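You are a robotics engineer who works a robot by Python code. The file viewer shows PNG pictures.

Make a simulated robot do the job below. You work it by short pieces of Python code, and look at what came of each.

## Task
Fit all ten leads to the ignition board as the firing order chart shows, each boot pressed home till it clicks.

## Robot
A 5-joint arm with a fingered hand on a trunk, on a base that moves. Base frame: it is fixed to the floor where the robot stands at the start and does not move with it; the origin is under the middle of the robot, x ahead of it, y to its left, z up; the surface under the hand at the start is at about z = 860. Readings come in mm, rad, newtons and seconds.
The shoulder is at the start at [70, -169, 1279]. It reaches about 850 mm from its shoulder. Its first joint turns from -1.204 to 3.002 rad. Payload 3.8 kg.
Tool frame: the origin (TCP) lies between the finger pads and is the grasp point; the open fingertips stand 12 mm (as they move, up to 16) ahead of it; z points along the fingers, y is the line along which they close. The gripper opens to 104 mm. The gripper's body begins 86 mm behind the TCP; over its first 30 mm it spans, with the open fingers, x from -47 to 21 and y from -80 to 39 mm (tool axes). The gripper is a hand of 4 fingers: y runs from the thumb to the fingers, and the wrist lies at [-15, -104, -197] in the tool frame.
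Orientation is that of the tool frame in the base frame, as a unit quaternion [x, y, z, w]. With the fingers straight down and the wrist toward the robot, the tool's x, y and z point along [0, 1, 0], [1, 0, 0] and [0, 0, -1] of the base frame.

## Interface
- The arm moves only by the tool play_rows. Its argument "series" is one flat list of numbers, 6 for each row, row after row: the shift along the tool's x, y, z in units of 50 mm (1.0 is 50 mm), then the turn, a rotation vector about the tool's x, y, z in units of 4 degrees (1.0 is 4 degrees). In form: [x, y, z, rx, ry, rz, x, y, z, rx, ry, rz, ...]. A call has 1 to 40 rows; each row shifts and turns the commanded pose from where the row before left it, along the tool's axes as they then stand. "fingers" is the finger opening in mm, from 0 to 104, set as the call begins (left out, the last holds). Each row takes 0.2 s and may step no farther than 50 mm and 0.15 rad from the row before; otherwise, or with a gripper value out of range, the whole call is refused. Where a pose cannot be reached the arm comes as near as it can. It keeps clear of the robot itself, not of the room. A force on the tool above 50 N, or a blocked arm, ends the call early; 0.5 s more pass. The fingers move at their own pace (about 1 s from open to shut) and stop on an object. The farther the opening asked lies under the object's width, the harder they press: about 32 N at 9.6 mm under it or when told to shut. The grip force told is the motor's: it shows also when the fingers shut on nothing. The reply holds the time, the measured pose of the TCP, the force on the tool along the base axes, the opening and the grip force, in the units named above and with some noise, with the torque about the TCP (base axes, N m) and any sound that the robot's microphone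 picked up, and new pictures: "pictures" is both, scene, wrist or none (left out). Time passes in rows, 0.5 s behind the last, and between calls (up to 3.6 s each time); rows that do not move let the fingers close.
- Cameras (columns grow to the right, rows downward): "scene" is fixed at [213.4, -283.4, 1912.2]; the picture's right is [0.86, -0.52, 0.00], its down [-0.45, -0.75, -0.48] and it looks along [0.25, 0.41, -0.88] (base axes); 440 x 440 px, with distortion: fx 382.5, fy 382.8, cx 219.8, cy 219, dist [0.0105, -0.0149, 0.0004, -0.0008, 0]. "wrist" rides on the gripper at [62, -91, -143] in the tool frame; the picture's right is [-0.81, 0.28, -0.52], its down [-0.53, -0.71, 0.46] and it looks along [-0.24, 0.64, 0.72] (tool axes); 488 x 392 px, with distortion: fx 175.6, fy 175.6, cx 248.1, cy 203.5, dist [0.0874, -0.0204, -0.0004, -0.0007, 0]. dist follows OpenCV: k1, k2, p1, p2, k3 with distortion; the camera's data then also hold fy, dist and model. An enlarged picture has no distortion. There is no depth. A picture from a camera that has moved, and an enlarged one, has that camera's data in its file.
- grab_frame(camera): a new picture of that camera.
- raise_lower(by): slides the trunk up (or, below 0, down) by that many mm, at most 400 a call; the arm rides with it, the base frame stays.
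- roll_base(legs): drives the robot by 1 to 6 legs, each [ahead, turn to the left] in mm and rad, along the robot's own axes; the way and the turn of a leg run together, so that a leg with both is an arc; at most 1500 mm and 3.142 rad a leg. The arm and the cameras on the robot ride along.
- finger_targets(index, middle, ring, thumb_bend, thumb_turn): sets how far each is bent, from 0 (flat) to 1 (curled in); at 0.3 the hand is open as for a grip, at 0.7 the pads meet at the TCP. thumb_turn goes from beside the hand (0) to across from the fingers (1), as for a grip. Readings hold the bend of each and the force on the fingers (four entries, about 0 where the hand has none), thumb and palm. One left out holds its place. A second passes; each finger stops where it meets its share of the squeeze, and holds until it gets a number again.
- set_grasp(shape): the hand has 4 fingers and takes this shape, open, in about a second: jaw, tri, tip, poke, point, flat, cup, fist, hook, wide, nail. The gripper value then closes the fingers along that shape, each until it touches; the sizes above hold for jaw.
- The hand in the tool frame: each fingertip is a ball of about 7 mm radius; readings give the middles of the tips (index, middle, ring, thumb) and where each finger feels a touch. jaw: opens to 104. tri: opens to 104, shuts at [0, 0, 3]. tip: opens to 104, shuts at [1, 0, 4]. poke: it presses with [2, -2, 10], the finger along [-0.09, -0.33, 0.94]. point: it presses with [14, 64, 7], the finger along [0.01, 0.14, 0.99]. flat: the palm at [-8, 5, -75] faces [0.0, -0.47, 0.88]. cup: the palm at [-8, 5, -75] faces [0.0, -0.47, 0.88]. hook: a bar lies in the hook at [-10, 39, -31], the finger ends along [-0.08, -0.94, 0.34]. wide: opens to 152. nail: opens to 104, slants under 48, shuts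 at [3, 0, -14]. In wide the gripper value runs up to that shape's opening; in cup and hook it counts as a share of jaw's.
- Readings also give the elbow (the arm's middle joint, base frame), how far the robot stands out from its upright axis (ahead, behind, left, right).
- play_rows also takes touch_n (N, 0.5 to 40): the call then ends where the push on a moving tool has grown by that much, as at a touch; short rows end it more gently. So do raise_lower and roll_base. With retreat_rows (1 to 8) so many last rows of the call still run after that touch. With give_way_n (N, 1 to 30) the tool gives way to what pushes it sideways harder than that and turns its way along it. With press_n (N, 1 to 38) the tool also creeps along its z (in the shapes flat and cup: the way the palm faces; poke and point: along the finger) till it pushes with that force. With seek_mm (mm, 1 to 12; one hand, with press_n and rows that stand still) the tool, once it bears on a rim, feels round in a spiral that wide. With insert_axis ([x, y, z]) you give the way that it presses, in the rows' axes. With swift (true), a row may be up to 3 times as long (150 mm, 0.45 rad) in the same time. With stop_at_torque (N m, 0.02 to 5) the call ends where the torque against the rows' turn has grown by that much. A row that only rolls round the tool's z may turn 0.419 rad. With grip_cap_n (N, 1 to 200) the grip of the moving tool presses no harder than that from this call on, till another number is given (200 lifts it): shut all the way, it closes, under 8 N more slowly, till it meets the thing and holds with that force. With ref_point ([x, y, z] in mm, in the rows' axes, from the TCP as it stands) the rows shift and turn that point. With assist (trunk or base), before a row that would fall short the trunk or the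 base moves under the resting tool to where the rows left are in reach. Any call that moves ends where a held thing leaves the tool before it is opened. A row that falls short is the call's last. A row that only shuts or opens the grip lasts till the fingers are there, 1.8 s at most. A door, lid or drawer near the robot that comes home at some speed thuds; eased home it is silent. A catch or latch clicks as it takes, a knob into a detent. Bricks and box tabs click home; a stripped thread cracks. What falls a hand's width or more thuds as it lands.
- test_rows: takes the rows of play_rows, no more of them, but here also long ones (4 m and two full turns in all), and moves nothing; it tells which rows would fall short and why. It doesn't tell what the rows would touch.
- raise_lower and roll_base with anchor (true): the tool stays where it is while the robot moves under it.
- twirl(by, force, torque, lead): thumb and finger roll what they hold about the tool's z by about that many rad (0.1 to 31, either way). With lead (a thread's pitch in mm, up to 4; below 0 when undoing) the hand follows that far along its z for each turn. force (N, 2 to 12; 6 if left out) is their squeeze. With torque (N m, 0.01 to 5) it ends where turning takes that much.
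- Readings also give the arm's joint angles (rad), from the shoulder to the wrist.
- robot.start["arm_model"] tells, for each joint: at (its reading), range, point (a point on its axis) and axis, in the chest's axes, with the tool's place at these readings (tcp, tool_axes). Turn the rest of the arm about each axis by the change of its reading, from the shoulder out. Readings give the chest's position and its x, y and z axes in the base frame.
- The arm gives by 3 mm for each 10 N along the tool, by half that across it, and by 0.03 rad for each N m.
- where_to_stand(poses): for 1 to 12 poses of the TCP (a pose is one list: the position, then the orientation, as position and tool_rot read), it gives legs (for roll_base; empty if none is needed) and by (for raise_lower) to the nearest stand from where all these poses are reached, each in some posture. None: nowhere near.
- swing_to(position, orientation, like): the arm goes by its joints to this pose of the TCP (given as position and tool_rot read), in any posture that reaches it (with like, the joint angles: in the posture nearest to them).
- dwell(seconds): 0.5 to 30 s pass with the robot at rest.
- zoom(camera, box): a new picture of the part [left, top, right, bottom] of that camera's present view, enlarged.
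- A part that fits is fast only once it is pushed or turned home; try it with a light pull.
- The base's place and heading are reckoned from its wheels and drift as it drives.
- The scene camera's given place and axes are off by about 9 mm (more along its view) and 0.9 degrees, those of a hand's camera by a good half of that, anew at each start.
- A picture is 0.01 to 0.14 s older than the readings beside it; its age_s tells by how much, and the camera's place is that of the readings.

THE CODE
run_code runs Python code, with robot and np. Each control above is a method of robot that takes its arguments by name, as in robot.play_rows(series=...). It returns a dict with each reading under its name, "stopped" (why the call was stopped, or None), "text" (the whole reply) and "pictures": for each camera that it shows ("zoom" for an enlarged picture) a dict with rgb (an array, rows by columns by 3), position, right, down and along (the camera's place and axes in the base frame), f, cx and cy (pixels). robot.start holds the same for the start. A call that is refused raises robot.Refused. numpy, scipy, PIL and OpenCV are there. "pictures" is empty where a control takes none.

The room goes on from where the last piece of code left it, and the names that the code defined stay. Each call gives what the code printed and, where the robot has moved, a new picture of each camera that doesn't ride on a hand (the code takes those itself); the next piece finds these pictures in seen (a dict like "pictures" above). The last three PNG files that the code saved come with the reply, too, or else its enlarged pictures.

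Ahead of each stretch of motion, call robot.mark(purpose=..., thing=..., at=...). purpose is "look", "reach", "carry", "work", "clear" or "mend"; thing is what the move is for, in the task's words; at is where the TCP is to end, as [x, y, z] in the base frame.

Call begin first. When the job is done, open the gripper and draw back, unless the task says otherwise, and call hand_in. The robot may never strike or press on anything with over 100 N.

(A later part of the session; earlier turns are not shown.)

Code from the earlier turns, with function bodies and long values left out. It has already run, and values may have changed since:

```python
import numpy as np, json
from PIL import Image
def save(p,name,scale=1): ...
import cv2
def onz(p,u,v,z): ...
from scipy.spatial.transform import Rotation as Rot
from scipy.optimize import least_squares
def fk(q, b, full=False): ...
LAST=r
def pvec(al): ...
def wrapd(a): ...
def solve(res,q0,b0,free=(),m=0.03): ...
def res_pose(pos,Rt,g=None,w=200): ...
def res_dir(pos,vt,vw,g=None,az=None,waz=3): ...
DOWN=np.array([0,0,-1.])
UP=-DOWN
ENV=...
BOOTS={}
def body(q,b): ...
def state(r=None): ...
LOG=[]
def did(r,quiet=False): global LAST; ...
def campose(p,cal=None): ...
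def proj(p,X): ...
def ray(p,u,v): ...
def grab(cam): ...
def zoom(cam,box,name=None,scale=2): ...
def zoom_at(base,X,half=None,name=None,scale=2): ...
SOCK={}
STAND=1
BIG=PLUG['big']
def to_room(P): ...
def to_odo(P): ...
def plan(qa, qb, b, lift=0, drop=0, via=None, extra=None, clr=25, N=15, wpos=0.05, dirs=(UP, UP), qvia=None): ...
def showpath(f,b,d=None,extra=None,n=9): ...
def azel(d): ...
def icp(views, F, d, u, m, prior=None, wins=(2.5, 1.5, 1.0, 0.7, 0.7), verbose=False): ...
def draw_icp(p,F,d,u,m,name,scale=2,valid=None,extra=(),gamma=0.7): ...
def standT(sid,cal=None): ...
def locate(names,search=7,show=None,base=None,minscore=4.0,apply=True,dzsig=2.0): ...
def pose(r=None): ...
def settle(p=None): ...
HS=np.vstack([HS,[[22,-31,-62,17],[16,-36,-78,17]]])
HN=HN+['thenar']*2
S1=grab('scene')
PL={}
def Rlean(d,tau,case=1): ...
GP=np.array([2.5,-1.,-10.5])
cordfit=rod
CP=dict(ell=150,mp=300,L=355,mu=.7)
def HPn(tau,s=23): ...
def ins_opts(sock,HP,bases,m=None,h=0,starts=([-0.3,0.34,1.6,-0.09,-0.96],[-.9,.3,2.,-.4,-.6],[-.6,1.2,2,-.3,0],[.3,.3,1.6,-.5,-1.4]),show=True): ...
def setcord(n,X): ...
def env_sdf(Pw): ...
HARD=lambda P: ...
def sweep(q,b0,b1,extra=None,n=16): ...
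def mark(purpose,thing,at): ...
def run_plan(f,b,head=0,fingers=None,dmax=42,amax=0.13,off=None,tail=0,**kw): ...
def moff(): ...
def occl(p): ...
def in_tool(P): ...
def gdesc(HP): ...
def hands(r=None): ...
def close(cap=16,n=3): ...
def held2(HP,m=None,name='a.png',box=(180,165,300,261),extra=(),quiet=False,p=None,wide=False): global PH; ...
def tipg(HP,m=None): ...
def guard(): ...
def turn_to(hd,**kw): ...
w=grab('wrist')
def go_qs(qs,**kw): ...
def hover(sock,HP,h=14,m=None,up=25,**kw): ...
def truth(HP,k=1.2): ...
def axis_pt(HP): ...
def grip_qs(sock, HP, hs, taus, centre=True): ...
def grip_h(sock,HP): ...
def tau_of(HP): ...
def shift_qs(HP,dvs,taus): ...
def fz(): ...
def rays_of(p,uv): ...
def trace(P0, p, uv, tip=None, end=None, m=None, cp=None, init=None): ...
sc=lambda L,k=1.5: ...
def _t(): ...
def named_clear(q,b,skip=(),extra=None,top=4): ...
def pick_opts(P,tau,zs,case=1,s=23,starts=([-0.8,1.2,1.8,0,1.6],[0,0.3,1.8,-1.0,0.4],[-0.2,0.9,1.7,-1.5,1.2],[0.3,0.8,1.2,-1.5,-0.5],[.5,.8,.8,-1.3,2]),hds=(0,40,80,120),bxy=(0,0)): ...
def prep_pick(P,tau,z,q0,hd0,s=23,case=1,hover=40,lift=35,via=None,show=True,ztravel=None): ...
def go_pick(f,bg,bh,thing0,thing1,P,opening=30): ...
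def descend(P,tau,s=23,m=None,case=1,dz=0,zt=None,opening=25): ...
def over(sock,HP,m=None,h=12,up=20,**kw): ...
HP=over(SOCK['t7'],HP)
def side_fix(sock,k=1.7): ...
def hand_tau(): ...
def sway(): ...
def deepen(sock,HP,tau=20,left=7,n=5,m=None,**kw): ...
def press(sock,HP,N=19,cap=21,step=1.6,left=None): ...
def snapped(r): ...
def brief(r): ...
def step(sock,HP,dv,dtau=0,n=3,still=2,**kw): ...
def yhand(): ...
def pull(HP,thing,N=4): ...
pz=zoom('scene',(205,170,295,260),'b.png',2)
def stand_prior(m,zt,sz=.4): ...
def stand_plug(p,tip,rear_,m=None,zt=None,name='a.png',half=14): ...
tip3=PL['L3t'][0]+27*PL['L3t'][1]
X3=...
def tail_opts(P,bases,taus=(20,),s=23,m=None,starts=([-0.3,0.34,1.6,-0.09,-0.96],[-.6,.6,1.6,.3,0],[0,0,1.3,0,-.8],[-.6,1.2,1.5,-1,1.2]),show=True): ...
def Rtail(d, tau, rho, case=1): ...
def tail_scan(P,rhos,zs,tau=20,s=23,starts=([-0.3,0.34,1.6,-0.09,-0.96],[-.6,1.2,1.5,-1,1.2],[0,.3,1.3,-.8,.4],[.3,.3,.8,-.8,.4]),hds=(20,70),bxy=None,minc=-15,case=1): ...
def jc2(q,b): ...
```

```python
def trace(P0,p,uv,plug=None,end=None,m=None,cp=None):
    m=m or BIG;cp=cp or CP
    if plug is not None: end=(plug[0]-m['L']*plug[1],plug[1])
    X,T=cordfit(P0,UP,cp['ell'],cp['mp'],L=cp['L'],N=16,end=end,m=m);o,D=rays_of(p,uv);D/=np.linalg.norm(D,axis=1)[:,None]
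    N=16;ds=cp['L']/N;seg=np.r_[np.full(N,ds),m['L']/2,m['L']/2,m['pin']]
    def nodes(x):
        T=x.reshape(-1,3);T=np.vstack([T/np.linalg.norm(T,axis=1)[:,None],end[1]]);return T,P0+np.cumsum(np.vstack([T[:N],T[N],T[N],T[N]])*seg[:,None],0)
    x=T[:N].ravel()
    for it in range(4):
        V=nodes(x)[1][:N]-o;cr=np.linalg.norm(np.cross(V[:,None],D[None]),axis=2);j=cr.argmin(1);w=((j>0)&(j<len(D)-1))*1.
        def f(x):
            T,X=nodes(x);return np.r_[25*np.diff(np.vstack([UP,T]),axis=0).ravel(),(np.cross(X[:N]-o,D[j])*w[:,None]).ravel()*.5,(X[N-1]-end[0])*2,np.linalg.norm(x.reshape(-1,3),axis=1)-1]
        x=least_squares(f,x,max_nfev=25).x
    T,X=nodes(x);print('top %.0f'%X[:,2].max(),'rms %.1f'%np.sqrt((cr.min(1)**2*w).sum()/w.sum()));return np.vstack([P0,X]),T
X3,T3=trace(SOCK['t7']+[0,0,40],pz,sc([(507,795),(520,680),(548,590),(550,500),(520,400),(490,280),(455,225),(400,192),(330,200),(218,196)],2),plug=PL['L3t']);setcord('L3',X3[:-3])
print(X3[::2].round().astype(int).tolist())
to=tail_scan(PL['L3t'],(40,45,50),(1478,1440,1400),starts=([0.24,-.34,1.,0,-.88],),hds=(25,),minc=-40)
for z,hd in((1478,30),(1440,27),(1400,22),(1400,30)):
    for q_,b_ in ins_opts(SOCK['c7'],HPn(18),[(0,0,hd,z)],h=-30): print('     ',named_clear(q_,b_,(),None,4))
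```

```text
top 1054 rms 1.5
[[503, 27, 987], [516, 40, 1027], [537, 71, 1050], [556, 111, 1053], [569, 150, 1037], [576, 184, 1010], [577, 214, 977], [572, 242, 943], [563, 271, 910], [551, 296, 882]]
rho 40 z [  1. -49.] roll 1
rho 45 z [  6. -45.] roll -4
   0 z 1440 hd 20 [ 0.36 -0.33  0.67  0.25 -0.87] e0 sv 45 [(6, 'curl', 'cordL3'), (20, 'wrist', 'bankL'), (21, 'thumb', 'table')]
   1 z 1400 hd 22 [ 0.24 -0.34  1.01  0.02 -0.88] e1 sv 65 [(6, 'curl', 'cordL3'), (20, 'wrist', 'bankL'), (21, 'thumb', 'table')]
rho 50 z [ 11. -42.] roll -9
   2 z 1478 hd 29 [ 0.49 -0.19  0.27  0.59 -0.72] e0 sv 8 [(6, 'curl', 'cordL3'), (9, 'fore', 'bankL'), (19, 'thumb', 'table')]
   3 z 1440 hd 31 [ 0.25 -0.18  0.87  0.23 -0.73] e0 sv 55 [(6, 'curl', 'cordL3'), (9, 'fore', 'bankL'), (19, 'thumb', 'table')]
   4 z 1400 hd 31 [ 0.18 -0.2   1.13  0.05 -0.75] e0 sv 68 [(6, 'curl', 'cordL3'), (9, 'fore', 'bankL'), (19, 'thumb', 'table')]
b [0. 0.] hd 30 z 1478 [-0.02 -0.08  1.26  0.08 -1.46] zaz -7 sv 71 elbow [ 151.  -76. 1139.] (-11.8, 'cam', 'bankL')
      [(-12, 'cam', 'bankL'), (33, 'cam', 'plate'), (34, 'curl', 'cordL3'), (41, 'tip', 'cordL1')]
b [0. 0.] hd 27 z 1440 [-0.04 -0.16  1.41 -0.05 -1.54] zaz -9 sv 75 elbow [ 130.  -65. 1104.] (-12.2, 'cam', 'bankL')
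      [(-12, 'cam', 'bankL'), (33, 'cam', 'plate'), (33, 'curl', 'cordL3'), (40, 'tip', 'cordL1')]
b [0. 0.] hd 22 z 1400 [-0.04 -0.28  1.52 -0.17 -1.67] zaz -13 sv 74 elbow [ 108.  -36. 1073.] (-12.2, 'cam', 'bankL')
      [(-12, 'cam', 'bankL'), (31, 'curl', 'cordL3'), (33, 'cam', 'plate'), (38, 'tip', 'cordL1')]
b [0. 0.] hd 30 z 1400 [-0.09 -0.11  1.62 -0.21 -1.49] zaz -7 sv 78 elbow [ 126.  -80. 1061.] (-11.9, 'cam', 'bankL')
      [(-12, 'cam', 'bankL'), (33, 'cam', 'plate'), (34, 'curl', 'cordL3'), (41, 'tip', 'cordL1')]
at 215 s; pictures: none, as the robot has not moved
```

```python
to=tail_scan(PL['L3t'],(38,42,46,50),(1430,1400),tau=27,starts=([0.24,-.34,1.,0,-.88],),hds=(25,),minc=-40)
for z,hd in((1400,22),(1400,28),(1400,34)):
    for q_,b_ in ins_opts(SOCK['c7'],HPn(25),[(0,0,hd,z)],h=-34): print('     ',named_clear(q_,b_,(),None,4))
```

```text
rho 38 z [  7. -55.] roll 3
   0 z 1430 hd 20 [ 0.32 -0.34  0.86 -0.04 -0.77] e5 sv 63 [(0, 'curl', 'cordL3'), (25, 'thumb', 'table'), (33, 'thumb', 'plate')]
rho 42 z [ 11. -52.] roll -1
   1 z 1430 hd 26 [ 0.27 -0.25  0.97 -0.03 -0.7 ] e0 sv 67 [(1, 'curl', 'cordL3'), (24, 'thumb', 'table'), (33, 'thumb', 'plate')]
   2 z 1400 hd 26 [ 0.23 -0.28  1.13 -0.16 -0.73] e0 sv 74 [(1, 'curl', 'cordL3'), (24, 'thumb', 'table'), (33, 'thumb', 'plate')]
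rho 46 z [ 15. -49.] roll -5
   3 z 1430 hd 35 [ 0.19 -0.12  1.08 -0.01 -0.57] e0 sv 70 [(1, 'curl', 'cordL3'), (22, 'thumb', 'table'), (27, 'fore', 'bankL')]
   4 z 1400 hd 34 [ 0.16 -0.13  1.24 -0.14 -0.58] e0 sv 76 [(1, 'curl', 'cordL3'), (22, 'thumb', 'table'), (27, 'fore', 'bankL')]
rho 50 z [ 18. -47.] roll -9
   5 z 1430 hd 40 [ 0.14 -0.02  1.13  0.04 -0.48] e0 sv 69 [(1, 'curl', 'cordL3'), (18, 'fore', 'bankL'), (20, 'thumb', 'table')]
   6 z 1400 hd 40 [ 0.11 -0.02  1.29 -0.08 -0.48] e0 sv 75 [(1, 'curl', 'cordL3'), (18, 'fore', 'bankL'), (20, 'thumb', 'table')]
b [0. 0.] hd 22 z 1400 [-0.02 -0.27  1.56 -0.33 -1.59] zaz -12 sv 78 elbow [ 115.  -37. 1073.] (1.5, 'cam', 'bankL')
      [(2, 'cam', 'bankL'), (29, 'curl', 'cordL3'), (40, 'tip', 'cordL1'), (46, 'cam', 'plate')]
b [0. 0.] hd 28 z 1400 [-0.06 -0.15  1.63 -0.36 -1.45] zaz -9 sv 80 elbow [ 128.  -68. 1063.] (1.5, 'cam', 'bankL')
      [(2, 'cam', 'bankL'), (30, 'curl', 'cordL3'), (41, 'tip', 'cordL1'), (46, 'cam', 'plate')]
b [0. 0.] hd 34 z 1400 [-0.1  -0.01  1.7  -0.37 -1.3 ] zaz -6 sv 81 elbow [ 147. -103. 1059.] (2.6, 'cam', 'bankL')
      [(3, 'cam', 'bankL'), (31, 'curl', 'cordL3'), (43, 'cam', 'coil'), (43, 'tip', 'cordL1')]
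at 215 s; pictures: none, as the robot has not moved
```

```python
to=tail_opts(PL['L3t'],[(0,0,hd,z) for z in(1478,1445) for hd in(38,42,46.8)],taus=(28,),starts=([.15,-.05,1.,0,-.5],))
print([round(jc2(*x)) for x in to])
for z,hd in((1478,42),(1478,46.8)):
    for q_,b_ in ins_opts(SOCK['c7'],HPn(26),[(0,0,hd,z)],h=-34): print('     ',named_clear(q_,b_,(),None,4))
```

```text
0 (0, 0, 38, 1478) tau 28 [ 0.28 -0.07  0.76  0.25 -0.5 ] z [ 18. -49.] roll -7 elbow [ 242.    2. 1161.] [(7, 'curl', 'cordL3'), (15, 'tip', 'table'), (23, 'fore', 'bankL')]
1 (0, 0, 42, 1478) tau 28 [ 0.24 -0.    0.79  0.29 -0.45] z [ 20. -46.] roll -10 elbow [ 246.   -5. 1155.] [(6, 'curl', 'cordL3'), (14, 'tip', 'table'), (16, 'fore', 'bankL')]
2 (0, 0, 46.8, 1478) tau 28 [ 0.2   0.07  0.8   0.37 -0.39] z [ 23. -43.] roll -15 elbow [ 255.  -13. 1152.] [(5, 'fore', 'bankL'), (6, 'curl', 'cordL3'), (12, 'tip', 'table')]
3 (0, 0, 38, 1445) tau 28 [ 0.2  -0.07  1.01  0.07 -0.51] z [ 17. -49.] roll -7 elbow [ 220.  -12. 1119.] [(7, 'curl', 'cordL3'), (15, 'tip', 'table'), (23, 'fore', 'bankL')]
4 (0, 0, 42, 1445) tau 28 [ 0.16 -0.    1.04  0.12 -0.45] z [ 20. -46.] roll -10 elbow [ 227.  -22. 1115.] [(6, 'curl', 'cordL3'), (14, 'tip', 'table'), (16, 'fore', 'bankL')]
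5 (0, 0, 46.8, 1445) tau 28 [ 0.12  0.08  1.05  0.21 -0.38] z [ 24. -43.] roll -15 elbow [ 239.  -34. 1112.] [(5, 'fore', 'bankL'), (6, 'curl', 'cordL3'), (12, 'tip', 'table')]
[50, 51, 49, 65, 65, 62]
b [0. 0.] hd 42 z 1478 [-0.14  0.16  1.44 -0.09 -1.12] zaz -0 sv 75 elbow [ 189. -130. 1142.] (6.5, 'thenar', 'bankL')
      [(6, 'thenar', 'bankL'), (33, 'curl', 'cordL3'), (36, 'cam', 'cap'), (36, 'cam', 'coil')]
b [0. 0.] hd 47 z 1478 [-0.2   0.26  1.46 -0.05 -1.01] zaz 4 sv 72 elbow [ 211. -152. 1151.] (6.5, 'thenar', 'bankL')
      [(6, 'thenar', 'bankL'), (24, 'cam', 'cap'), (34, 'cam', 'coil'), (35, 'curl', 'cordL3')]
at 215 s; pictures: none, as the robot has not moved
```

```python
def pre_tail(P,b,tau,q0,off=45,s=23):
    F,d,u=P;dd=standT(STAND)[0].T@d;qg,_,e=solve(res_dir(to_odo(F-d*s),pvec(90-tau),dd,g=GP),q0,b,m=.05);Rg=fk(qg,b)[1]
    qp,_,e2=solve(res_dir(to_odo(F-d*s)-Rg[:,2]*off,pvec(90-tau),dd,g=GP),qg,b,m=.05);print('grasp',qg,'%.1f'%e,named_clear(qg,b,(),None,3),'pre',qp,'%.1f'%e2,named_clear(qp,b,(),None,2));return qg,qp
settle();q,b=state();t,R=pose();bn=b.copy();bn[2]=np.radians(39)
qg,qp=pre_tail(PL['L3t'],bn,28,[.25,-.05,.8,.25,-.5])
f=plan(q,qp,b,lift=35,dirs=(-R[:,2],UP));showpath(f,b,None,None,7);print(sweep(qp,b,bn))
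```

```text
grasp [ 0.25 -0.04  0.8   0.25 -0.48] 0.0 [(1, 'curl', 'cordL3'), (15, 'tip', 'table'), (20, 'fore', 'bankL')] pre [ 0.08 -0.06  1.15  0.07 -0.51] 0.0 [(36, 'curl', 'cordL3'), (43, 'tip', 'plate')]
0.00 [503.  20. 968.]  [-0.57  0.56  1.55  0.41 -0.86] (0.1, 'thenar', 'cap')
0.17 [470.  12. 982.]  [-0.7   0.63  1.69  0.33 -0.8 ] (18.7, 'thenar', 'cap')
0.33 [458.  45. 988.]  [-0.66  0.53  1.75  0.26 -0.72] (26.0, 'tip', 'boott7')
0.50 [469. 105. 988.]  [-0.51  0.35  1.71  0.2  -0.64] (30.1, 'cam', 'coil')
0.67 [486. 181. 980.]  [-0.31  0.17  1.59  0.14 -0.58] (25.6, 'cam', 'bankL')
0.83 [494. 260. 960.]  [-0.11  0.03  1.4   0.1  -0.53] (35.0, 'cam', 'bankL')
1.00 [491. 333. 935.]  [ 0.08 -0.06  1.15  0.07 -0.51] (48.1, 'tip', 'table')
((35.7, 'curl', 'cordL3'), np.float64(1.0))
at 215 s; pictures: none, as the robot has not moved
```

```python
def wrist_stand(P0,m=None,zt=None,name='a.png',rng=8,sd=.06,scene=True):
    m=m or BIG;zt=ENV['table'] if zt is None else zt;settle();F,d,u=P0;w=grab('wrist');p=zoom_at(w,F,50);vv=occl(p);O=campose(p)[0]
    pr=lambda F_,d_,u_:np.r_[stand_prior(m,zt,.6)(F_,d_,u_),(d_-d)/sd]
    best=None;v=(F-O)/np.linalg.norm(F-O);e1=np.cross(v,d);e1/=np.linalg.norm(e1);e2=np.cross(v,e1);C=[(0,0)]+[(a*r_,b_*r_) for r_ in(2.5,5,7.5) if r_<=rng for a,b_ in((1,0),(-1,0),(0,1),(0,-1),(.7,.7),(-.7,.7),(.7,-.7),(-.7,-.7))]
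    for a,b_ in C:
        dF=e1*a+e2*b_;dF-=v*dF[2]/v[2]*(abs(v[2])>.3)
        o=icp([(p,vv)],F+dF,d,u,m,pr,(2,1.3,.9,.7));K=o[3]['D'][0][1][3];nt=int(((K==3)&(np.abs(o[3]['raw'][0])<.3)&(o[3]['D'][0][4]>.2)).sum());s_=o[3]['n']+nt-60*o[3]['rms']-.5*(o[3]['of']-o[3]['n'])
        if best is None or s_>best[0]: best=(s_,o,nt)
        if o[3]['n']>.9*o[3]['of'] and nt>5: break
    F,d,u,inf=best[1];draw_icp(p,F,d,u,m,name,1.6,valid=vv)
    print('face',F,'az %.1f el %.1f'%tuple(azel(d)),'fit %d/%d tip %d %.2f'%(inf['n'],inf['of'],best[2],inf['rms']),'moved',F-P0[0]);return F,d,u
mark('clear','blue lead 3, boot in tower 7',fk(f(.2),b)[0])
r=run_plan(f,b,head=1,fingers=30,off=moff())
mark('reach','blue lead 3, free boot',fk(qg,bn)[0])
r=turn_to(38.9)
locate(['c7','c5','c3'],show=None)
P2=wrist_stand(PL['L3t'])
w=grab('wrist');save(w,'w.png',1.6)
```

```text
t220 pos[505.9 339.2 921.3] q[ 0.11 -0.06  1.11  0.08 -0.5 ] b(0.4 0.8 46.80 z1477.5) F[0.0, 0.0, -0.1] gap29.7 ff0.0  
   rows 12 err [ 3.25  2.45 -4.66] [ 0.34  0.03 -0.11]
t221 pos[547.1 267.9 921.4] q[ 0.11 -0.06  1.11  0.08 -0.51] b(0.1 1.9 38.94 z1479.1) F[-0.1, 0.0, -0.3] gap29.7 ff0.1  
numpy/_core/fromnumeric.py:3860: RuntimeWarning: Mean of empty slice.
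  return _methods._mean(a, axis=axis, dtype=dtype,
numpy/_core/_methods.py:144: RuntimeWarning: invalid value encountered in scalar divide
  ret = ret.dtype.type(ret / rcount)
Traceback (most recent call last):
  File "code144", line 17, in <module>
    locate(['c7','c5','c3'],show=None)
    ~~~~~~^^^^^^^^^^^^^^^^^^^^^^^^^^^^
  File "code66", line 15, in locate
    x=least_squares(f,np.zeros(4),loss='soft_l1').x;e=np.linalg.norm(f(x,True),axis=1)
                                                      ~~~~~~~~~~~~~~^^^^^^^^^^^^^^^^^^
numpy.exceptions.AxisError: axis 1 is out of bounds for array of dimension 1
at 221 s; pictures: scene
```

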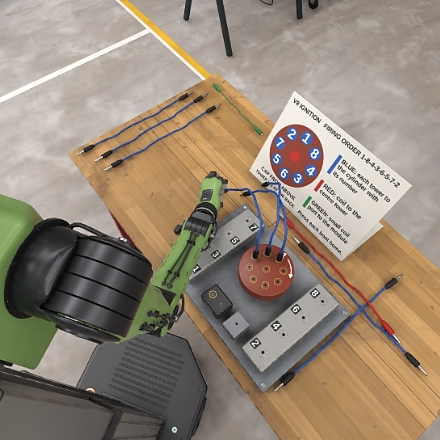

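```python
settle();CMD=pose()
P2=wrist_stand(PL['L3t']);print(gdesc(in_tool(P2)))
w=grab('wrist');save(w,'w.png',1.6)
```

```text
face [552.02 296.57 883.2 ] az 115.4 el -45.7 fit 73/83 tip 5 0.08 moved [0.51 0.45 1.23]
s 40.8 axis-GP [-16.1   0.5  30.1] mid -1.2 tau 28.2 dy -0.006
at 221 s; pictures: a.png, w.png
```

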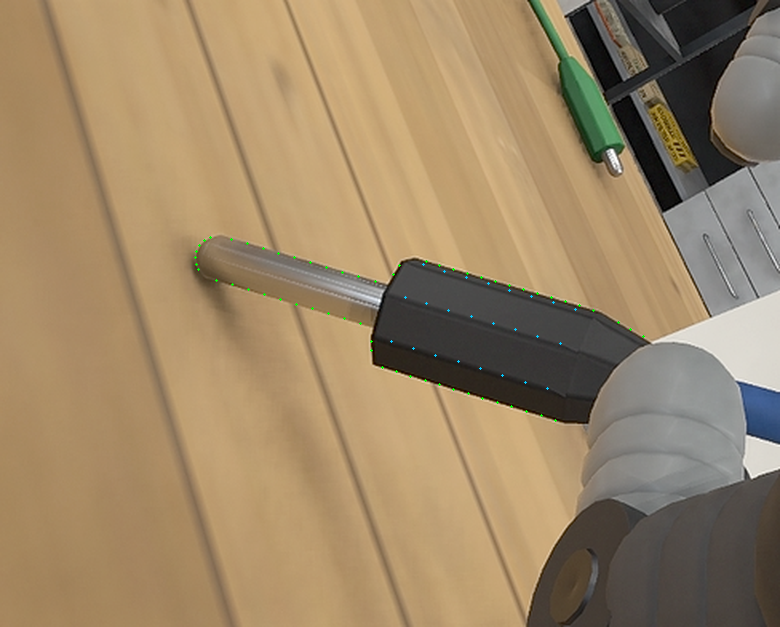

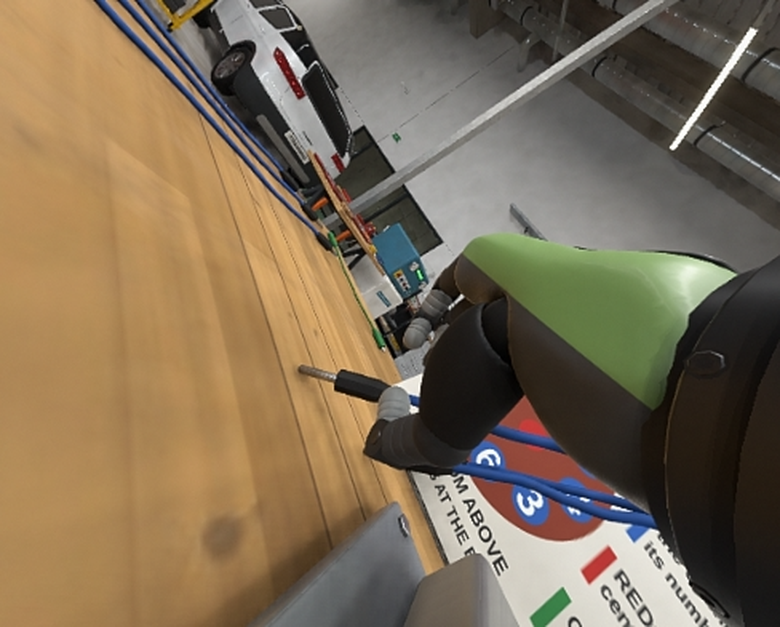

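```python
GV=GP+[0,0,-1.5]
def tail_approach(P,tau,s=23,us=(.45,.78,.94,1),gv=None,**kw):
    gv=GV if gv is None else gv;F,d,u=P;q,b=state();t,R=pose();tm,Rm=fk(q,b);dR=R@Rm.T;off=t-tm;dd=standT(STAND)[0].T@d;g=to_odo(F-d*s);g0=t+R@gv;qs=[];qq=q;v=pvec(90-tau)
    e=g-g0;lat=e-R[:,2]*(e@R[:,2])
    for u_ in us:
        tg=g0+(e-lat)*u_+lat*min(1,u_*1.6);qq,_,er=solve(lambda t_,R_:np.r_[t_+off+dR@R_@gv-tg,200*(dR@R_@v-dd)],qq,b,m=.04);qs.append(qq)
    print('res %.1f'%er,named_clear(qq,b,(),None,3));r=go_qs(qs,**kw);settle();print('dead reckoning',gdesc(in_tool(P)));return r
r=tail_approach(P2,28)
P3=wrist_stand(P2,rng=3);print(gdesc(in_tool(P3)))
```

```text
res 0.0 [(1, 'curl', 'cordL3'), (17, 'tip', 'table'), (23, 'fore', 'bankL')]
t222 pos[572.9 276.3 893.1] q[ 0.26 -0.04  0.79  0.24 -0.48] b(0.6 1.8 38.99 z1477.5) F[-0.5, 0.0, 0.3] gap29.7 ff0.1  
   rows 4 err [-0.97  0.8   0.19] [ 0.09  0.26 -0.11]
dead reckoning s 21.6 axis-GP [ 0.4  0.6 -0.7] mid -1.2 tau 28.3 dy 0.002
face [551.67 296.16 882.38] az 116.0 el -44.3 fit 71/74 tip 4 0.08 moved [-0.35 -0.41 -0.82]
s 22.0 axis-GP [ 0.1 -0.6 -0.1] mid -1.2 tau 27.0 dy 0.016
at 222 s; pictures: scene, a.png
```

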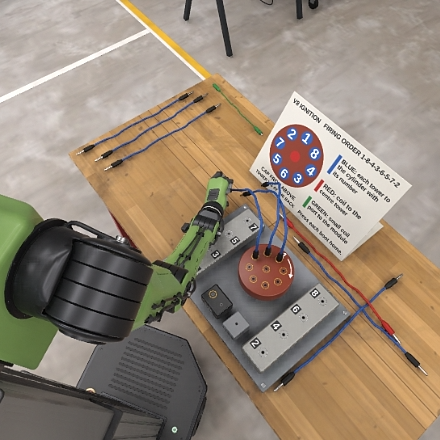

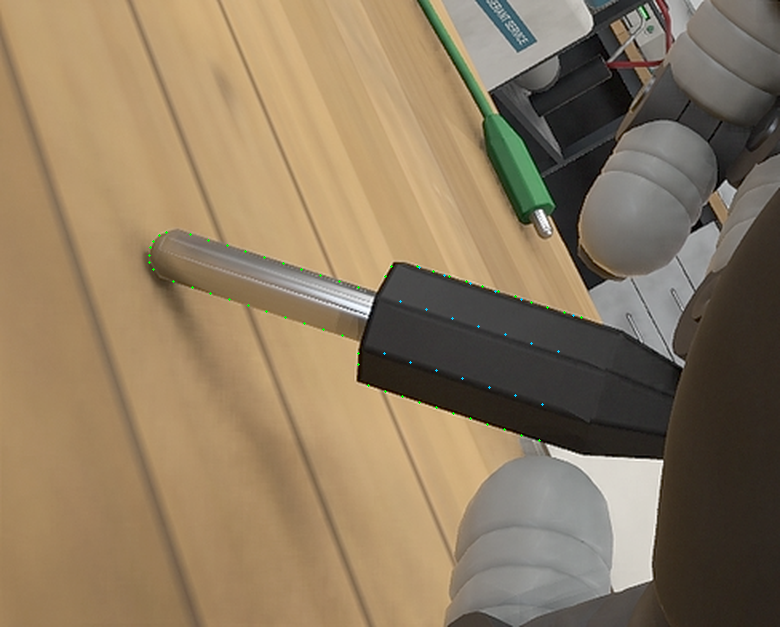

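```python
r=tail_approach(P3,27.5,us=(1,))
HP=in_tool(P3);r=close(16,4);HP=held2(HP,wide=True)
```

```text
res 0.0 [(-1, 'curl', 'cordL3'), (14, 'tip', 'table'), (20, 'fore', 'bankL')]
t222 pos[573.9 276.2 893.5] q[ 0.26 -0.04  0.78  0.25 -0.46] b(0.7 1.5 38.98 z1477.5) F[0.4, 0.5, -0.7] gap29.7 ff0.0  
   rows 1 err [-0.79  1.42  1.34] [ 0.05  0.37 -0.2 ]
dead reckoning s 23.5 axis-GP [ 0.9 -1.9 -1.7] mid -1.2 tau 27.4 dy -0.001
t225 pos[574.2 276.1 893.4] q[ 0.26 -0.04  0.78  0.25 -0.46] b(0.5 1.5 38.98 z1477.5) F[0.3, 0.6, 0.0] gap9.8 ff7.5  ['mean force: [-0.06, 0.06, 0.13]']
  tips [3.3, 10.8, -13.0] [3.0, -14.6, -15.1] ff [6.5, 0.0, 0.0, 0.1, 6.9, 0.1] touch [[3.5, 7.5, -9.7], [1.9, -9.0, -11.1]] M [0.0, 0.0, 0.02]
s 23.0 axis-GP [-0.3 -0.1  0.5] mid -1.9 tau 26.6 dy 0.015 tilt 46.8 fit 62/62 tip 5 0.07 tip [49.63 -0.31 13.72]
at 225 s; pictures: scene, a.png
```

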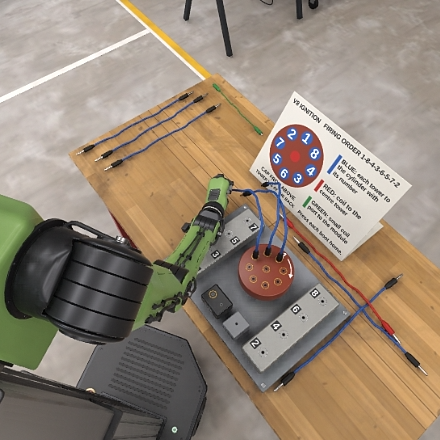

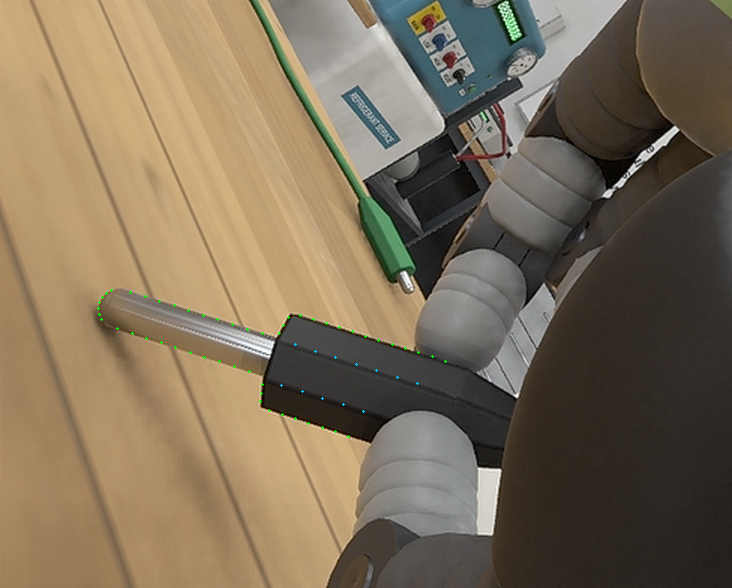

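```python
p=zoom_at(S1,P3[0]-P3[1]*30,11,'a.png',2)
p=zoom('wrist',(225,195,295,255),'b.png',1.6)
print(LAST['text'])
```

```text
time_s: 224.6
position: [574.2, 276.1, 893.4]
tool_rot: [0.282, 0.89, 0.207, 0.291]
wrist_force: [0.3, 0.6, 0.0]
mean force: [-0.06, 0.06, 0.13]
moment: [0.0, 0.0, 0.02]
finger_gap: 9.8
finger_force: 7.5
shape: nail
bend: [0.74, 0.99, 1.0, 0.5, 1.0]
finger forces: [6.5, 0.0, 0.0, 0.1, 6.9, 0.1]
fingertips: [[3.3, 10.8, -13.0], [-8.4, -2.1, -55.9], [-26.0, -6.1, -64.6], [3.0, -14.6, -15.1]]
touch: [[3.5, 7.5, -9.7], -, -, [1.9, -9.0, -11.1]]
joint angles: [0.264, -0.035, 0.0, 0.778, 0.0, 0.25, -0.464]
elbow: [241.9, -5.8, 1155.4]
joints allow a turn about the tool's z of: [0.0, 0.0]
trunk travel left (down, up): [-930.0, 10.0]
robot x, y, heading: [-0.7, -0.6, 0.679]
stands out: [641.0, 272.0, 309.0, 309.0]
chest position: [0.5, 1.5, 1477.5]
chest axes: [[0.7773, 0.6291, -0.0001], [-0.6291, 0.7773, 0.0001], [0.0001, -0.0001, 1.0]]
at 225 s; pictures: a.png, b.png
```

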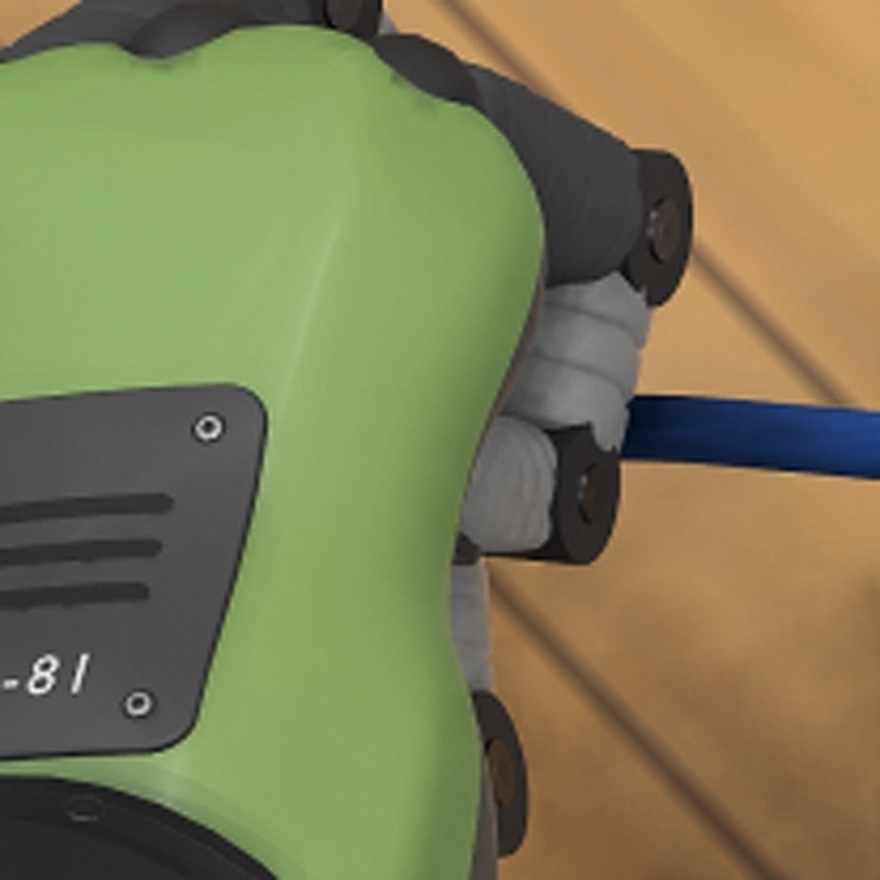

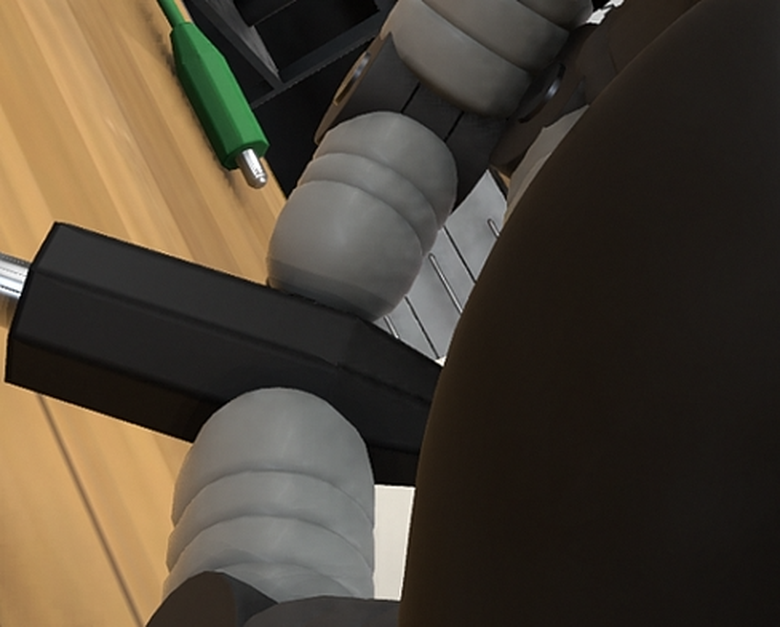

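```python
def shift_free(dvs):
    q,b=state();t,R=pose();tm,Rm=fk(q,b);dR=R@Rm.T;off=t-tm;qs=[];qq=q;g0=t+R@GP;v=R.T@DOWN
    for dv in dvs:
        qq,_,e=solve(lambda t_,R_:np.r_[t_+off+dR@R_@GP-g0-dv,200*(dR@R_@v-DOWN)],qq,b);qs.append(qq)
    return qs
mark('carry','blue lead 3 to cylinder 7',SOCK['c7']+[14,0,18])
r=go_qs(shift_free([np.array([0,0,z_]) for z_ in(1,4,10,18)]));hands();HP=held2(HP,wide=True)
```

```text
t226 pos[572.7 275.2 910.1] q[ 0.21 -0.04  0.93  0.15 -0.47] b(0.6 1.5 38.98 z1477.5) F[0.7, 0.4, 0.4] gap9.2 ff7.4  
   rows 4 err [-1.99  0.43 -0.06] [-0.05  0.14 -0.23]
  tips [3.5, 9.9, -13.7] [3.2, -13.6, -16.3] ff [2.1, 0.0, 0.0, 0.0, 2.2, 0.0] touch [[5.2, 4.2, -12.1], [6.1, -8.1, -11.9]] M [0.0, 0.01, 0.02]
s 26.4 axis-GP [ 0.2  0.4 -0.4] mid -1.8 tau 25.0 dy -0.016 tilt 46.7 fit 56/64 tip 3 0.09 tip [53.8  -1.5  12.86]
at 226 s; pictures: scene, a.png
```

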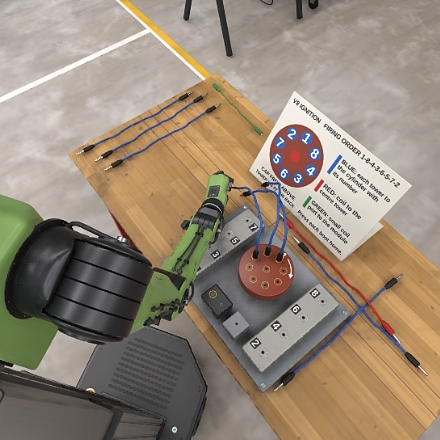

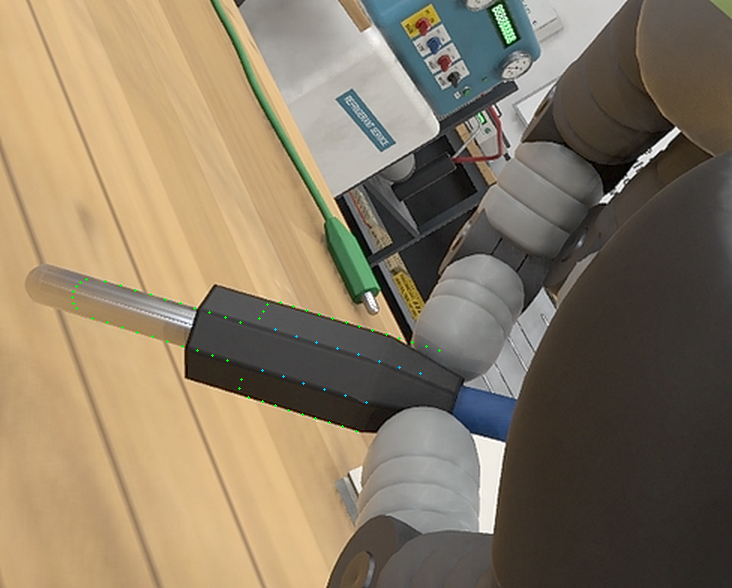

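```python
for l in LOG[-60:]:
    if l['finger_gap']>20 or l is LOG[-1] or l is LOG[-2]: print(l['time_s'],l['finger_gap'],l['bend'],l['fingertips'][1:3])
HPs=held2((HP[0]+HP[1]*9,HP[1],HP[2]),wide=True)
t,R=pose();print('tip',to_room(t+R@tipg(HPs)))
to=tail_opts(P3,[(0,0,39,1478),(0,0,33,1450),(0,0,33,1478)],taus=(19,22),starts=([.15,-.05,1.,0,-.5],))
```

```text
76.5 21.4 [0.72, 0.93, 0.95, 0.5, 1.0] [[-8.6, -2.7, -46.6], [-24.5, -7.1, -55.4]]
128.1 30.2 [0.7, 0.93, 0.95, 0.5, 1.0] [[-8.5, -3.9, -46.9], [-25.4, -6.8, -54.8]]
131.2 30.2 [0.7, 0.93, 0.95, 0.5, 1.0] [[-8.5, -3.9, -46.9], [-25.4, -6.8, -54.8]]
133.8 30.2 [0.7, 0.93, 0.95, 0.5, 1.0] [[-8.5, -3.9, -46.9], [-25.4, -6.8, -54.8]]
134.4 30.2 [0.7, 0.93, 0.95, 0.5, 1.0] [[-8.5, -3.9, -46.9], [-25.4, -6.8, -54.8]]
135.3 30.2 [0.7, 0.93, 0.95, 0.5, 1.0] [[-8.5, -3.9, -46.9], [-25.4, -6.8, -54.8]]
174.8 30.3 [0.7, 0.93, 0.95, 0.5, 1.0] [[-8.5, -2.3, -46.4], [-25.1, -6.9, -55.2]]
178.2 30.3 [0.7, 0.93, 0.95, 0.5, 1.0] [[-8.5, -2.3, -46.4], [-25.1, -6.9, -55.2]]
180.8 30.3 [0.7, 0.93, 0.95, 0.5, 1.0] [[-8.5, -2.3, -46.4], [-25.1, -6.9, -55.2]]
181.4 26.1 [0.72, 0.93, 0.96, 0.5, 1.0] [[-8.8, -3.9, -48.7], [-24.7, -7.5, -57.4]]
182.4 24.9 [0.71, 0.93, 0.95, 0.5, 1.0] [[-9.0, -3.3, -47.0], [-25.5, -7.0, -55.7]]
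219.6 29.7 [0.7, 0.93, 0.95, 0.5, 1.0] [[-8.3, -3.6, -47.4], [-25.6, -7.2, -55.5]]
220.7 29.7 [0.7, 0.93, 0.95, 0.5, 1.0] [[-8.3, -3.6, -47.4], [-25.6, -7.2, -55.5]]
221.8 29.7 [0.7, 0.93, 0.95, 0.5, 1.0] [[-8.3, -3.6, -47.4], [-25.6, -7.2, -55.5]]
222.5 29.7 [0.7, 0.93, 0.95, 0.5, 1.0] [[-8.3, -3.6, -47.4], [-25.6, -7.2, -55.5]]
224.6 9.8 [0.74, 0.99, 1.0, 0.5, 1.0] [[-8.4, -2.1, -55.9], [-26.0, -6.1, -64.6]]
225.9 9.2 [0.75, 1.0, 1.0, 0.5, 1.0] [[-7.5, -3.0, -58.4], [-24.4, -3.9, -64.5]]
s 35.1 axis-GP [ 0.6 -0.  -1.2] mid -1.8 tau 27.6 dy 0.007 tilt 45.9 fit 79/79 tip 7 0.08 tip [60.89 -0.53 18.42]
tip [538.16 323.69 871.65]
0 (0, 0, 39, 1478) tau 19 [ 0.36 -0.05  0.47  0.62 -0.62] z [ 17. -37.] roll -18 elbow [ 264.   19. 1171.] [(-11, 'fore', 'bankL'), (11, 'curl', 'cordL3'), (11, 'tip', 'table')]
1 (0, 0, 39, 1478) tau 22 [ 0.31 -0.05  0.61  0.47 -0.57] z [ 17. -41.] roll -15 elbow [ 252.    9. 1164.] [(1, 'fore', 'bankL'), (9, 'curl', 'cordL3'), (12, 'tip', 'table')]
2 (0, 0, 33, 1450) tau 19 [ 0.28 -0.16  0.76  0.34 -0.7 ] z [ 13. -40.] roll -13 elbow [ 224.    6. 1136.] [(3, 'fore', 'bankL'), (11, 'curl', 'cordL3'), (13, 'tip', 'table')]
3 (0, 0, 33, 1450) tau 22 [ 0.27 -0.15  0.83  0.23 -0.66] z [ 13. -44.] roll -11 elbow [ 221.    3. 1134.] [(9, 'curl', 'cordL3'), (13, 'fore', 'bankL'), (14, 'tip', 'table')]
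4 (0, 0, 33, 1478) tau 19 [ 0.45 -0.14  0.32  0.62 -0.68] z [ 13. -40.] roll -14 elbow [ 272.   30. 1189.] [(0, 'fore', 'bankL'), (11, 'curl', 'cordL3'), (12, 'tip', 'table')]
5 (0, 0, 33, 1478) tau 22 [ 0.38 -0.14  0.52  0.44 -0.64] z [ 14. -44.] roll -11 elbow [ 252.   18. 1177.] [(9, 'curl', 'cordL3'), (12, 'fore', 'bankL'), (14, 'tip', 'table')]
at 226 s; pictures: a.png
```

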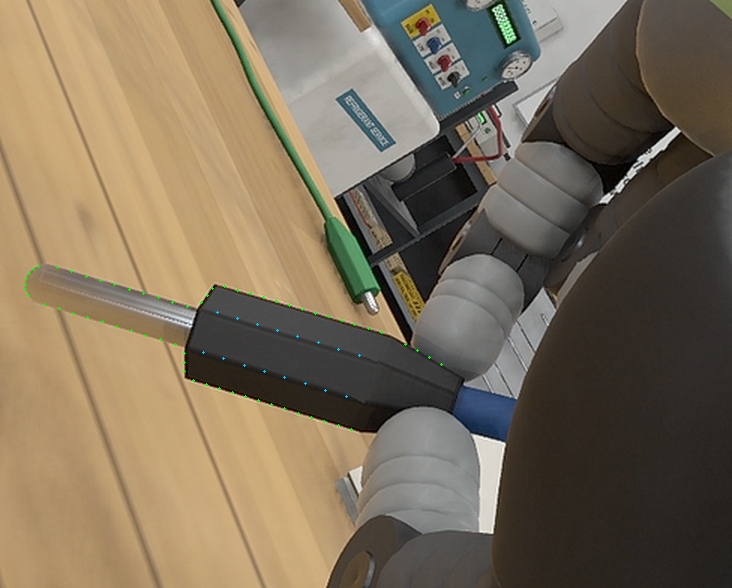

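```python
def _t():
    q,b=state();s,nm=body(q,b);p=zoom('scene',(150,165,270,285));im=np.array(Image.fromarray(p['rgb']).resize((880,880),Image.LANCZOS));o,Rr=campose(p)
    for c,n in zip(s,nm):
        if n in('fore','wrist','cuff','cam'):
            X=to_room(c[:3]);u,v=proj(p,X)[0]*2;cv2.circle(im,(int(u),int(v)),int(2*p['f']*c[3]/((X-o)@Rr[:,2])),(255,255,0) if n=='fore' else(255,0,255),1)
    Image.fromarray(im).save('a.png')
    s,nm=body(*to[1]);d_=env_sdf(to_room(s[:,:3]))['bankL']-s[:,3];print([(n,c.round().tolist(),round(x)) for n,c,x in zip(nm,s,d_) if x<22])
_t()
```

```text
[('cuff', [405.0, 150.0, 970.0, 36.0], 11), ('cuff', [437.0, 177.0, 962.0, 36.0], 10), ('cuff', [469.0, 204.0, 955.0, 36.0], 21), ('fore', [405.0, 150.0, 970.0, 46.0], 1), ('wrist', [414.0, 139.0, 969.0, 42.0], 5), ('wrist', [396.0, 161.0, 971.0, 42.0], 7)]
at 226 s; pictures: a.png
```

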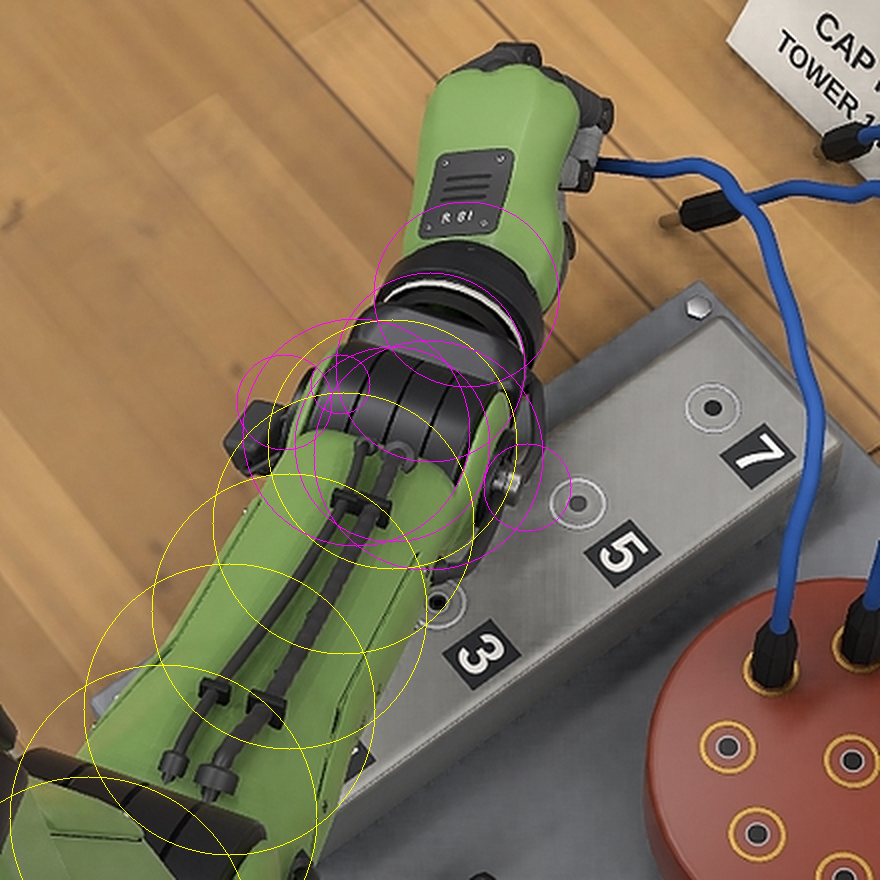

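```python
HS=np.vstack([HS,[[66,-102,-156,16]]]);HN=HN+['cam'];HSA=np.array(HS)
def dvec(az,el): az,el=np.radians([az,el]);return np.array([np.cos(az)*np.cos(el),np.sin(az)*np.cos(el),np.sin(el)])
for tp,el in(((532,345),-38),((532,345),-33),((550,345),-35)):
    d_=dvec(112,el);Pn=(np.r_[tp,863]-27*d_,d_,P3[2]);print(tp,el);tail_opts(Pn,[(0,0,39,1478)],taus=(20,),starts=([.15,-.05,1.,0,-.5],))
```

```text
(532, 345) -38
(532, 345) -33
(550, 345) -35
at 226 s; pictures: none, as the robot has not moved
```

```python
mark('mend','blue lead 3, free boot slid in the grip',pose()[0]-[0,0,10])
t,R=pose();zt_=to_room(t+R@(truth(HPs)[0]+27*HPs[1]))[2]-863;print(zt_)
r=go_qs(shift_free([np.array([0,0,-zt_*u]) for u in(.6,.95)]))
r=did(robot.play_rows(series=[0]*12,fingers=25));settle()
t,R=pose();B_,o_=standT(STAND);Pn=(to_room(t+R@HPs[0]),B_@R@HPs[1],B_@R@HPs[2])
P3=wrist_stand(Pn,sd=.12);print(gdesc(in_tool(P3)))
```

```text
10.387191090866509
t227 pos[572.9 275.  901.6] q[ 0.24 -0.04  0.85  0.2  -0.47] b(0.7 1.7 38.98 z1477.5) F[1.1, 0.1, -0.8] gap6.5 ff7.2  
   rows 2 err [-1.79  0.22  1.31] [-0.05  0.14 -0.22]
t228 pos[572.7 275.3 901.9] q[ 0.24 -0.04  0.85  0.2  -0.47] b(0.5 1.5 38.98 z1477.5) F[0.6, 0.4, 0.4] gap25.4 ff0.0  ['mean force: [-0.11, 0.02, 0.04]']
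face [547.84 304.13 882.09] az 113.4 el -43.1 fit 85/89 tip 4 0.08 moved [ 0.81  0.2  -0.77]
s 35.5 axis-GP [ 0.4 -1.  -0.6] mid -0.6 tau 28.1 dy 0.037
at 228 s; pictures: scene, a.png
```

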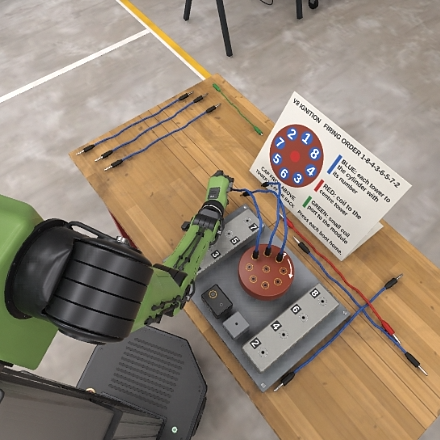

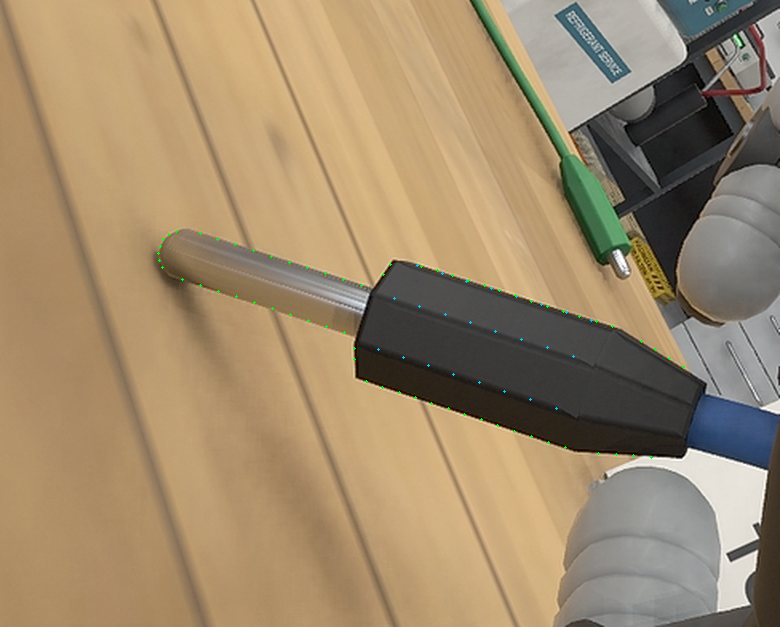

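```python
print(LAST['time_s'], LAST['finger_gap'])
guard();settle();print(gdesc(in_tool(P3)))
to=tail_opts(P3,[(0.5,1.5,38.98,1477.5)],taus=(20,22,23.5),s=22,starts=([.25,-.05,.8,.25,-.5],))
print([round(jc2(*x)) for x in to])
def _t():
    s,nm=body(*to[1]);d_=env_sdf(to_room(s[:,:3]))['bankL']-s[:,3];print([(n,c.round().tolist(),round(x)) for n,c,x in zip(nm,s,d_) if x<22])
_t()
```

```text
228.3 25.4
s 35.5 axis-GP [ 0.4 -1.  -0.6] mid -0.6 tau 28.1 dy 0.037
0 (0.5, 1.5, 38.98, 1477.5) tau 20 [ 0.47 -0.06  0.21  0.81 -0.6 ] z [ 18. -35.] roll -19 elbow [ 288.   43. 1189.] [(-19, 'fore', 'bankL'), (7, 'cam', 'table'), (16, 'curl', 'cordL3')]
1 (0.5, 1.5, 38.98, 1477.5) tau 22 [ 0.37 -0.06  0.45  0.63 -0.57] z [ 19. -38.] roll -17 elbow [ 264.   25. 1172.] [(-11, 'fore', 'bankL'), (9, 'tip', 'table'), (14, 'curl', 'cordL3')]
2 (0.5, 1.5, 38.98, 1477.5) tau 23.5 [ 0.34 -0.06  0.54  0.54 -0.55] z [ 19. -40.] roll -15 elbow [ 257.   18. 1168.] [(-5, 'fore', 'bankL'), (10, 'tip', 'table'), (14, 'curl', 'cordL3')]
[2, 22, 30]
[('cuff', [399.0, 155.0, 957.0, 36.0], -1), ('cuff', [431.0, 182.0, 952.0, 36.0], 5), ('cuff', [463.0, 210.0, 947.0, 36.0], 22), ('fore', [399.0, 155.0, 957.0, 46.0], -11), ('wrist', [408.0, 144.0, 956.0, 42.0], -8), ('wrist', [390.0, 166.0, 958.0, 42.0], -3), ('wrist', [432.0, 115.0, 954.0, 16.0], 16)]
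at 228 s; pictures: none, as the robot has not moved
```

```python
to=tail_opts(P3,[(0.5,1.5,hd,z) for hd in(22,27,32) for z in(1420,)],taus=(20,22),s=22,starts=([.25,-.2,.9,.1,-.7],))
print([round(jc2(*x)) for x in to])
for hd in(27,32,39):
    for tau,h in((17,-11),(27,-34)):
        for q_,b_ in ins_opts(SOCK['c7'],HPn(tau),[(0,0,hd,1420)],h=h,show=False): print(hd,tau,h,q_,named_clear(q_,b_,(),None,3))
```

```text
0 (0.5, 1.5, 22, 1420) tau 20 [ 0.3  -0.35  0.79  0.22 -0.85] z [  9. -44.] roll -7 elbow [ 200.   24. 1124.] [(13, 'tip', 'table'), (14, 'wrist', 'bankL'), (17, 'curl', 'cordL3')]
1 (0.5, 1.5, 22, 1420) tau 22 [ 0.3  -0.35  0.82  0.16 -0.82] z [ 10. -46.] roll -6 elbow [ 199.   23. 1124.] [(13, 'tip', 'table'), (15, 'curl', 'cordL3'), (19, 'wrist', 'bankL')]
2 (0.5, 1.5, 27, 1420) tau 20 [ 0.26 -0.28  0.87  0.22 -0.79] z [ 11. -42.] roll -10 elbow [ 199.   16. 1112.] [(7, 'wrist', 'bankL'), (12, 'tip', 'table'), (16, 'curl', 'cordL3')]
3 (0.5, 1.5, 27, 1420) tau 22 [ 0.26 -0.28  0.91  0.15 -0.76] z [ 12. -45.] roll -8 elbow [ 197.   15. 1112.] [(12, 'tip', 'table'), (13, 'wrist', 'bankL'), (15, 'curl', 'cordL3')]
4 (0.5, 1.5, 32, 1420) tau 20 [ 0.22 -0.2   0.94  0.24 -0.72] z [ 13. -40.] roll -13 elbow [ 201.    6. 1102.] [(-1, 'wrist', 'bankL'), (10, 'tip', 'table'), (16, 'curl', 'cordL3')]
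5 (0.5, 1.5, 32, 1420) tau 22 [ 0.22 -0.2   0.97  0.17 -0.69] z [ 14. -43.] roll -11 elbow [ 200.    5. 1101.] [(6, 'wrist', 'bankL'), (11, 'tip', 'table'), (15, 'curl', 'cordL3')]
[52, 55, 56, 59, 57, 61]
27 17 -11 [-0.07 -0.18  1.57 -0.17 -1.57] [(4, 'cam', 'bankL'), (28, 'curl', 'cordL3'), (36, 'tip', 'cordL1')]
27 27 -34 [-0.04 -0.16  1.56 -0.33 -1.44] [(7, 'cam', 'bankL'), (28, 'curl', 'cordL3'), (41, 'curl', 'cordL1')]
32 17 -11 [-0.11 -0.06  1.62 -0.18 -1.45] [(5, 'cam', 'bankL'), (29, 'curl', 'cordL3'), (35, 'cam', 'coil')]
32 27 -34 [-0.07 -0.05  1.61 -0.34 -1.33] [(7, 'cam', 'bankL'), (29, 'curl', 'cordL3'), (40, 'cam', 'coil')]
39 17 -11 [-0.18  0.12  1.69 -0.17 -1.27] [(14, 'cam', 'bankL'), (24, 'cam', 'coil'), (32, 'curl', 'cordL3')]
39 27 -34 [-0.14  0.12  1.67 -0.33 -1.15] [(7, 'thenar', 'bankL'), (31, 'cam', 'coil'), (31, 'curl', 'cordL3')]
at 228 s; pictures: none, as the robot has not moved
```

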